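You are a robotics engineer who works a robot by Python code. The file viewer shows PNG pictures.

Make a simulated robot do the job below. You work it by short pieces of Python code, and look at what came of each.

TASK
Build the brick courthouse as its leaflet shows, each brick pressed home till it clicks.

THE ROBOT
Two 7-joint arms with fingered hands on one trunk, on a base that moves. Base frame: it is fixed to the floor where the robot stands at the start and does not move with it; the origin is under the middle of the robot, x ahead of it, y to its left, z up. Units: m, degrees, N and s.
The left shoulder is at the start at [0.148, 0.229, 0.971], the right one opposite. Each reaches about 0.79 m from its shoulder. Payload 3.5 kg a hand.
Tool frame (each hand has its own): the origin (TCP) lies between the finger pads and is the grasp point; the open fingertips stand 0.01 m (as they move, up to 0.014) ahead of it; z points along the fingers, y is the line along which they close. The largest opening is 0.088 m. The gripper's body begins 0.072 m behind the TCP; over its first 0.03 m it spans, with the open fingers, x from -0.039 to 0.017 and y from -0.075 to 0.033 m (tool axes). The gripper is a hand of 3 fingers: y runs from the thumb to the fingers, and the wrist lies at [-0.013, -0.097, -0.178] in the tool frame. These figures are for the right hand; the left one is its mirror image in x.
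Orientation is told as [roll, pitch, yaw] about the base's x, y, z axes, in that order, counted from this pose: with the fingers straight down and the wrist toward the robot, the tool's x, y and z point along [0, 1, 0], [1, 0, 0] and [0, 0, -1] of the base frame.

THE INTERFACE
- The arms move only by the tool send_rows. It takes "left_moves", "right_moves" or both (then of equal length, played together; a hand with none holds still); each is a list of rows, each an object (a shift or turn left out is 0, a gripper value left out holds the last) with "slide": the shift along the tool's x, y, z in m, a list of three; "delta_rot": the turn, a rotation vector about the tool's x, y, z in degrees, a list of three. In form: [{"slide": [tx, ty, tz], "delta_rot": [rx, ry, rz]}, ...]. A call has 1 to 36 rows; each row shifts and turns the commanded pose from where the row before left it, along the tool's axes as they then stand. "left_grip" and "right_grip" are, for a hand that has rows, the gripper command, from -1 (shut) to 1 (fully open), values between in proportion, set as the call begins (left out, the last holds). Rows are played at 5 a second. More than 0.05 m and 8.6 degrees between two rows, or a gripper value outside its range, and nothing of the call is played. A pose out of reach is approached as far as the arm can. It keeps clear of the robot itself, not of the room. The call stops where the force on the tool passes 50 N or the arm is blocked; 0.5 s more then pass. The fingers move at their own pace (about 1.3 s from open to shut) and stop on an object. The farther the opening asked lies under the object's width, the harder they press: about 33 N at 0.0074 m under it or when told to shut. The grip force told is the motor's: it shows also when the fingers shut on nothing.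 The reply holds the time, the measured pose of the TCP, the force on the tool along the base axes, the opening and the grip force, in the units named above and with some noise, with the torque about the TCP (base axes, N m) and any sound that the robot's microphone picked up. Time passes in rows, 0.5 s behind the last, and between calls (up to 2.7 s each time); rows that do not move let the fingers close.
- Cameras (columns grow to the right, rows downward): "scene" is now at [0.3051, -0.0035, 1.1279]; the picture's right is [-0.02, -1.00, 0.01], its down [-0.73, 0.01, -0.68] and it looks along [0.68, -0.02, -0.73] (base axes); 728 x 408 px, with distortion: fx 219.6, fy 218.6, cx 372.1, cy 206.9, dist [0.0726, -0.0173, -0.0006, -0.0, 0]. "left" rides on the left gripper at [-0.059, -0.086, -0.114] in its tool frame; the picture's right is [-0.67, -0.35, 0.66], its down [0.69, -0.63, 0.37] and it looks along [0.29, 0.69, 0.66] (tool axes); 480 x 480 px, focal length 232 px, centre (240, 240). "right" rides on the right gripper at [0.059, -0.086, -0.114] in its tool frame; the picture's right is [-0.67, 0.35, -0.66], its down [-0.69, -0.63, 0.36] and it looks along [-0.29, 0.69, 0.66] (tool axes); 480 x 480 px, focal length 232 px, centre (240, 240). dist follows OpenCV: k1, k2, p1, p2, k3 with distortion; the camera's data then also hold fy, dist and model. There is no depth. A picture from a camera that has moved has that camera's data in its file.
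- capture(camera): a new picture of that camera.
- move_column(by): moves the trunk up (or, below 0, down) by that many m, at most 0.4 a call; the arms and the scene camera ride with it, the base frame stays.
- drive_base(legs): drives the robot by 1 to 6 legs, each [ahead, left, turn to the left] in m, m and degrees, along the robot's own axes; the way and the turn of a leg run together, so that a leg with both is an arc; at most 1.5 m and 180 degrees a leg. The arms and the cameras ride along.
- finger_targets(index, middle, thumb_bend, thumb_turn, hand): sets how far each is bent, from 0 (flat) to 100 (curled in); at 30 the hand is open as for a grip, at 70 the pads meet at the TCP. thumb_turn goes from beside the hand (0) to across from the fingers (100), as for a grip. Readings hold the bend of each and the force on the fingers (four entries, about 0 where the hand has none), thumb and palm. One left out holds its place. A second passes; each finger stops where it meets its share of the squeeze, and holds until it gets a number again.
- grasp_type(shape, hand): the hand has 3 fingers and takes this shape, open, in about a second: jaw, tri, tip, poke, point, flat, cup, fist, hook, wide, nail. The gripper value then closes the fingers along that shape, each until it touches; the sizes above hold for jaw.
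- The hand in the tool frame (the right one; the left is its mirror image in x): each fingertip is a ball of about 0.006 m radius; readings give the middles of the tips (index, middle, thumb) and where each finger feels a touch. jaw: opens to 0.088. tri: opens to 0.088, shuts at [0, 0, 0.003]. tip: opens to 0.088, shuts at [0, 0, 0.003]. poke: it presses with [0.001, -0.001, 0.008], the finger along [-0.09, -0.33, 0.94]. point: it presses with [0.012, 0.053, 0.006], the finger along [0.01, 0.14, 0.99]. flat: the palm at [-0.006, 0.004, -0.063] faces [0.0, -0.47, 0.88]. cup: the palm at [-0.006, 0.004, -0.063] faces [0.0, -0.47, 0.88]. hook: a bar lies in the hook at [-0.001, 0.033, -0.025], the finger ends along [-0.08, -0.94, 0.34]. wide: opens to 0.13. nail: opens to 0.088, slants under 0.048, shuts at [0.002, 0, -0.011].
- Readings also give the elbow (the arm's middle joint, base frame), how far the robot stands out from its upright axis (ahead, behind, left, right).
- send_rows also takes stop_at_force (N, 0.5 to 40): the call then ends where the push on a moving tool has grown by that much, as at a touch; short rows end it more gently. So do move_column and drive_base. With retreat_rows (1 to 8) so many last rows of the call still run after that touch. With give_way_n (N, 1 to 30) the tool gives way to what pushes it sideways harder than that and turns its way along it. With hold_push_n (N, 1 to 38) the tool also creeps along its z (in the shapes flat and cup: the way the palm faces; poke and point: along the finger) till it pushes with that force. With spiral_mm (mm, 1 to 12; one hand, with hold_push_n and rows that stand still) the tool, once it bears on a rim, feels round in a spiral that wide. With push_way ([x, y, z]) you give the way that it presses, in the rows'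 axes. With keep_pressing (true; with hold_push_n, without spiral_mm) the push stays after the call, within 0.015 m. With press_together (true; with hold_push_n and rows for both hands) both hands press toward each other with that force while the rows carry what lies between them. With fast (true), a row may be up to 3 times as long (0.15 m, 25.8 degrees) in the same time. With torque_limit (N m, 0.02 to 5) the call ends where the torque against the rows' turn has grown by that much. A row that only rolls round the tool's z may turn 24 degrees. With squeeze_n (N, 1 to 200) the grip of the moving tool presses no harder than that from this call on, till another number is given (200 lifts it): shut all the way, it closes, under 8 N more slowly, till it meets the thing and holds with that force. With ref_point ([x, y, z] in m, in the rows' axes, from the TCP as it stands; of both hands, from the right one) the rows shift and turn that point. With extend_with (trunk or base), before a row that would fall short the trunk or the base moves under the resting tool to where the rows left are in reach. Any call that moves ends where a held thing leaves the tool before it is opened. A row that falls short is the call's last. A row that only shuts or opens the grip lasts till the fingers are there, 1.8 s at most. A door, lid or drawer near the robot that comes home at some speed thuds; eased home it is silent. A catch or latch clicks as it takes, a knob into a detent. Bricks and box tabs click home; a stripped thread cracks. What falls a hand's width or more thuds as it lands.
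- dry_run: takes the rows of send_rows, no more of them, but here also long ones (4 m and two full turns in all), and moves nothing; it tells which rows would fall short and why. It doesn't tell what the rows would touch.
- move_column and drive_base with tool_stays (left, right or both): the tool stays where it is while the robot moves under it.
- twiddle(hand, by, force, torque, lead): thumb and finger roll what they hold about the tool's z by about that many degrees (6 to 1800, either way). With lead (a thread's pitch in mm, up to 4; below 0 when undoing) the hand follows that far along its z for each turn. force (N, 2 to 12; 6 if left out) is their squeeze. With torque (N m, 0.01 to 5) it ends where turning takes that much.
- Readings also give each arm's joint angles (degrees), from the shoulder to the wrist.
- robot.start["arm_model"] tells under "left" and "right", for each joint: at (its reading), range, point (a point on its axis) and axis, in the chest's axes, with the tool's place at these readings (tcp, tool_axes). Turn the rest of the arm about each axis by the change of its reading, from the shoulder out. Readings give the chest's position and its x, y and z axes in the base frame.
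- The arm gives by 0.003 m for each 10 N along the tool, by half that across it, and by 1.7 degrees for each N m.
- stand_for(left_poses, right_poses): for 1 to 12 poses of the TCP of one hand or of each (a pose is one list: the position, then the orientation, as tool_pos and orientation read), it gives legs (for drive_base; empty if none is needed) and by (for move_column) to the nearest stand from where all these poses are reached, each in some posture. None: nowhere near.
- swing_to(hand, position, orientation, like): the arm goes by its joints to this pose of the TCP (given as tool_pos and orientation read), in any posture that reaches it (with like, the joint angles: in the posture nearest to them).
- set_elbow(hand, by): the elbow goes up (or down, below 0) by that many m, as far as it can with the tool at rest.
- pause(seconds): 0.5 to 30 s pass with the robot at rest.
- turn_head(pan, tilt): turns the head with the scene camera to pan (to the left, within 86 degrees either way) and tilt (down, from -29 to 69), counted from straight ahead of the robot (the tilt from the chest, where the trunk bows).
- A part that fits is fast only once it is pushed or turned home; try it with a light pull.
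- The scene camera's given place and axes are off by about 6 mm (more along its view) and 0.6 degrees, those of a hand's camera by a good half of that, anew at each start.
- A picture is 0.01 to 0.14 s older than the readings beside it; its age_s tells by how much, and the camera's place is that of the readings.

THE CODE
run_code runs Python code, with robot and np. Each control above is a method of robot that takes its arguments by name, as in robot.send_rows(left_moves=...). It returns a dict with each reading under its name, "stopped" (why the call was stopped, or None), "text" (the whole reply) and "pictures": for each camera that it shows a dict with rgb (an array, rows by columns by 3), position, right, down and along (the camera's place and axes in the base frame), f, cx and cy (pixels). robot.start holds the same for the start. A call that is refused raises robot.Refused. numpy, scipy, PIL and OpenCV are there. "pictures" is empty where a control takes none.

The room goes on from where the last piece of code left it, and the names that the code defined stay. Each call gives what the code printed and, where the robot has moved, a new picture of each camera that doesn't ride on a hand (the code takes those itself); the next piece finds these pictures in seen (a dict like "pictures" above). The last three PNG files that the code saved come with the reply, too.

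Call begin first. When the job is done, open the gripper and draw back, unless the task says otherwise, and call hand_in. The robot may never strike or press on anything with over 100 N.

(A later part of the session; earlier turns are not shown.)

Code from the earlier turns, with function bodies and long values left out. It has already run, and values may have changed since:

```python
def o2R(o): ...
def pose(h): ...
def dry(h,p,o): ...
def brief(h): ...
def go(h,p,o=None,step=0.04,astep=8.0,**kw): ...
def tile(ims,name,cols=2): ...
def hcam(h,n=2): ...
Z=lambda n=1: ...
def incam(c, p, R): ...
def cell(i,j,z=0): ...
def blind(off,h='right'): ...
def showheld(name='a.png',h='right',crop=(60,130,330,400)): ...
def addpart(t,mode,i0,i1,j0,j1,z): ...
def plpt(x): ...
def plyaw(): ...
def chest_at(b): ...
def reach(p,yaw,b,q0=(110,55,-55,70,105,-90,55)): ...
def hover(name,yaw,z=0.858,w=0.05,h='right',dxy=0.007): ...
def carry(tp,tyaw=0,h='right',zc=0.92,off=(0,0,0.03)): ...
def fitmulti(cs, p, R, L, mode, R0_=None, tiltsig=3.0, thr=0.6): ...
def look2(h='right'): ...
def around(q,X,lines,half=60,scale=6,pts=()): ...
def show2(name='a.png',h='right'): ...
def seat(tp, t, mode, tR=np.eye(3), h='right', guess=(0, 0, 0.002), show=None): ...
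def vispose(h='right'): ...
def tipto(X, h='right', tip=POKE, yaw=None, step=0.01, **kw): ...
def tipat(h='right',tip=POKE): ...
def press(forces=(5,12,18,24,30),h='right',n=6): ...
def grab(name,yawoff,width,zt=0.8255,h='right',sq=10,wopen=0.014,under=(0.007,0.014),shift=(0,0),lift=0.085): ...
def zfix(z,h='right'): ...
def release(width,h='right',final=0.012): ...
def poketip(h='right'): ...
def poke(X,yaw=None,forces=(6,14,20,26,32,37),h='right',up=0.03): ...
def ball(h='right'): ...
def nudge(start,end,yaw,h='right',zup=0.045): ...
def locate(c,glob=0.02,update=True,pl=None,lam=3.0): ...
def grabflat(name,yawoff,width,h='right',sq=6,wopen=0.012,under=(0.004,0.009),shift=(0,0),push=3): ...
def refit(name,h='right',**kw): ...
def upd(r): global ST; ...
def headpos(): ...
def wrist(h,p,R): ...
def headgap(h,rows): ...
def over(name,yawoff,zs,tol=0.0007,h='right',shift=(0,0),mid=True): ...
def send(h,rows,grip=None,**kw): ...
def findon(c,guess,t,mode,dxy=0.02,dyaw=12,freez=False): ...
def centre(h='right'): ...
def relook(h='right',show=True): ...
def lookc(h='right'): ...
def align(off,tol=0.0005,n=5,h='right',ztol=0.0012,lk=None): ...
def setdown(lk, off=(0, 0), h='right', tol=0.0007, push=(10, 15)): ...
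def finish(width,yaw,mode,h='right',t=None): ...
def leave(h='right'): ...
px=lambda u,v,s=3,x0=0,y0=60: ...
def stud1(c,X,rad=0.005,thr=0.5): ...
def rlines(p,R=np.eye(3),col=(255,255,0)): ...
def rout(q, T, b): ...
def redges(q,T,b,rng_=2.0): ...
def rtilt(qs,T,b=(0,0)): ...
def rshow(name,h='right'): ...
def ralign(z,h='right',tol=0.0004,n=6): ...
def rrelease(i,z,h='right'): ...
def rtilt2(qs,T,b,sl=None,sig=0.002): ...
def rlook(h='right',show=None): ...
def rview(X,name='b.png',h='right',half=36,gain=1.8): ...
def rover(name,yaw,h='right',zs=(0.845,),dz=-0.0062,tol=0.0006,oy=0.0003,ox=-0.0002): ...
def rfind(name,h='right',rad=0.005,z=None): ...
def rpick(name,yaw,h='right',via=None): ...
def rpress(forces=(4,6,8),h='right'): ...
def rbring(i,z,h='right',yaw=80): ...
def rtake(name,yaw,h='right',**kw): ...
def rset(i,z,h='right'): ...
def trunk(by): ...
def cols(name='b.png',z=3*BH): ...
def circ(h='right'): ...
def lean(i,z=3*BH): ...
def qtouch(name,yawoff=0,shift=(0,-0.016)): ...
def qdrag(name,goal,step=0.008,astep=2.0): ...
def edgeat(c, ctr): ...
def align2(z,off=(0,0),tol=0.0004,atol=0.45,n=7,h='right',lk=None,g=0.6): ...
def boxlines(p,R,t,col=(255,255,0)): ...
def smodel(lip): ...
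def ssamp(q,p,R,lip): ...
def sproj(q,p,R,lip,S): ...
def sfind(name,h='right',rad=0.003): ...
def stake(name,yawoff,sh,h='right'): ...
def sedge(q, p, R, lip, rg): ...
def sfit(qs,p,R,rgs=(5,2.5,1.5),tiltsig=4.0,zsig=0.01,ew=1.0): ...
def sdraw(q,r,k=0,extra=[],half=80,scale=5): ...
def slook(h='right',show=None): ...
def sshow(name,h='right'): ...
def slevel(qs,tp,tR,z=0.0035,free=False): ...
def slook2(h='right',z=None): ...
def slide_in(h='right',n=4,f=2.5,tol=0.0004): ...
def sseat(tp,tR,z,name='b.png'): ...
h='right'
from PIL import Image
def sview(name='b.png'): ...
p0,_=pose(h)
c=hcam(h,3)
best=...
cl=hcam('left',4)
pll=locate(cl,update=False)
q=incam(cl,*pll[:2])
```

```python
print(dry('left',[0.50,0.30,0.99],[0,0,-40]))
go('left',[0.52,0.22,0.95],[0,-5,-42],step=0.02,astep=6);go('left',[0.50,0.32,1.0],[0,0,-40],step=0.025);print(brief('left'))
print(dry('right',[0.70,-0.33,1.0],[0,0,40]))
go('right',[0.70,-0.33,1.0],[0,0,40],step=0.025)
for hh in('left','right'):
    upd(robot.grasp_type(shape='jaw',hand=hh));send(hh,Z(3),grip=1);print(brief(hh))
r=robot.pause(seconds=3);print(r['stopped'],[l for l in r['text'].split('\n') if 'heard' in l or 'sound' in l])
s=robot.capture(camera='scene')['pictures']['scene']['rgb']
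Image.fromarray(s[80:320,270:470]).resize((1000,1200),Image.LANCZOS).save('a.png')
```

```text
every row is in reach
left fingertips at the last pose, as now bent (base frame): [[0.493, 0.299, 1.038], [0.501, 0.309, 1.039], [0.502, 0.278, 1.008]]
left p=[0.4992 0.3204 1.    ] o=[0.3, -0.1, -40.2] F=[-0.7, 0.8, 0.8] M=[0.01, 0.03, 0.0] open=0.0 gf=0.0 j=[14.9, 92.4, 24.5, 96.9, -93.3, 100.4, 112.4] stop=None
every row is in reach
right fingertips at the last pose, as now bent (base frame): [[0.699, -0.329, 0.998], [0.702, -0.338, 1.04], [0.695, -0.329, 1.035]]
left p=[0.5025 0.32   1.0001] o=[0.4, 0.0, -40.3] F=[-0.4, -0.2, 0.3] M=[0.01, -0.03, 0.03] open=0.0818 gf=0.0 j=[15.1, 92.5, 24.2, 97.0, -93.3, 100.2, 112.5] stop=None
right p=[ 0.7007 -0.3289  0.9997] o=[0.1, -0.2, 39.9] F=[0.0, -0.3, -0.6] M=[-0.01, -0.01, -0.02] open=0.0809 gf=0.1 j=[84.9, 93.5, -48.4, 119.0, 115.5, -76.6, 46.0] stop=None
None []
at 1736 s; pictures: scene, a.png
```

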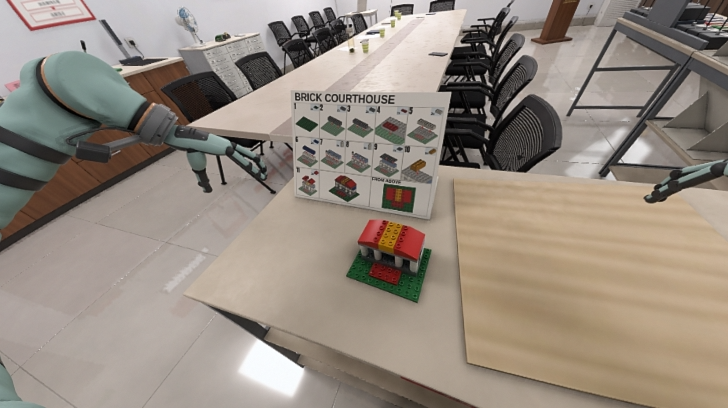

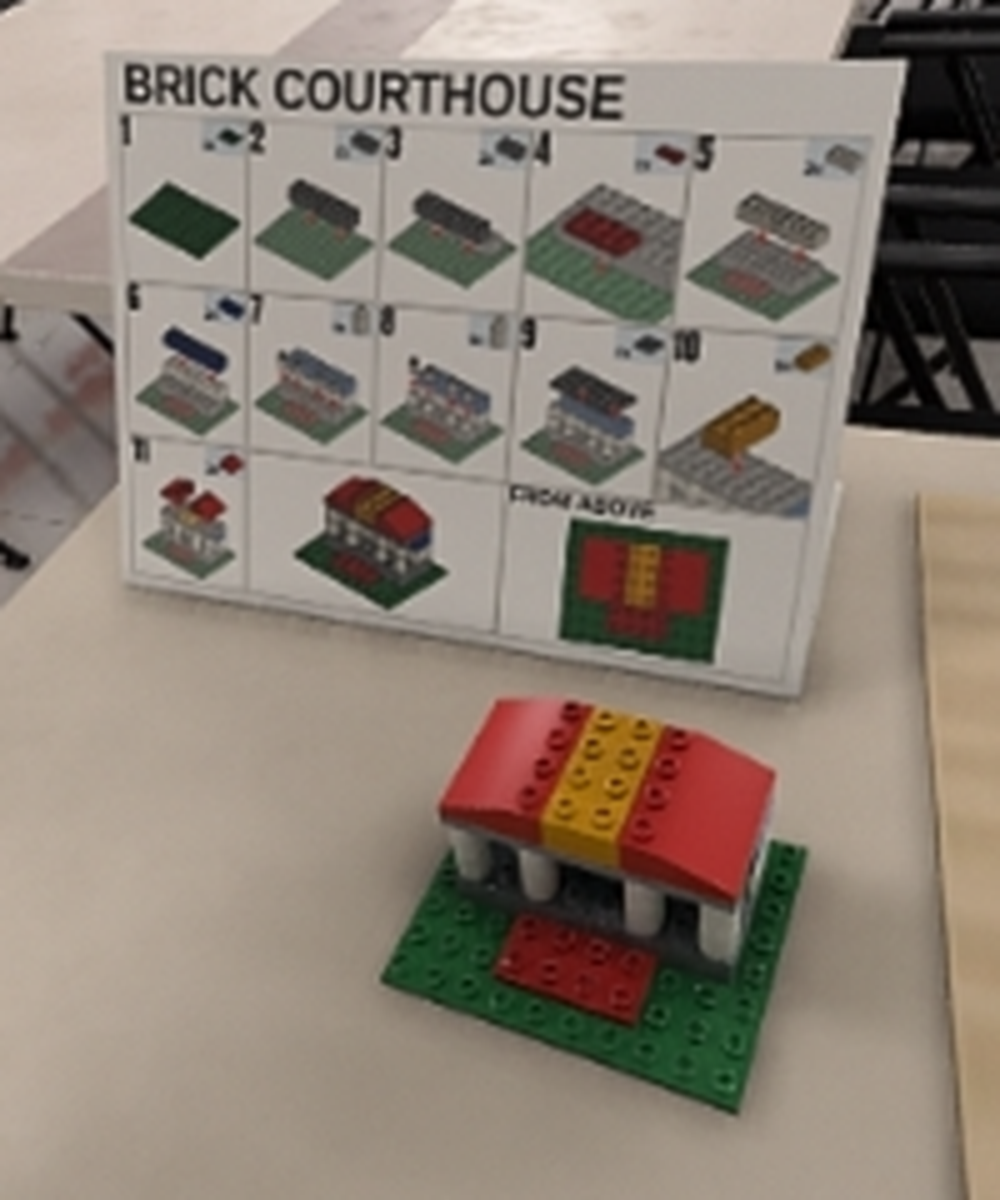

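Request:
hand_in()

```text
Handed in.
```

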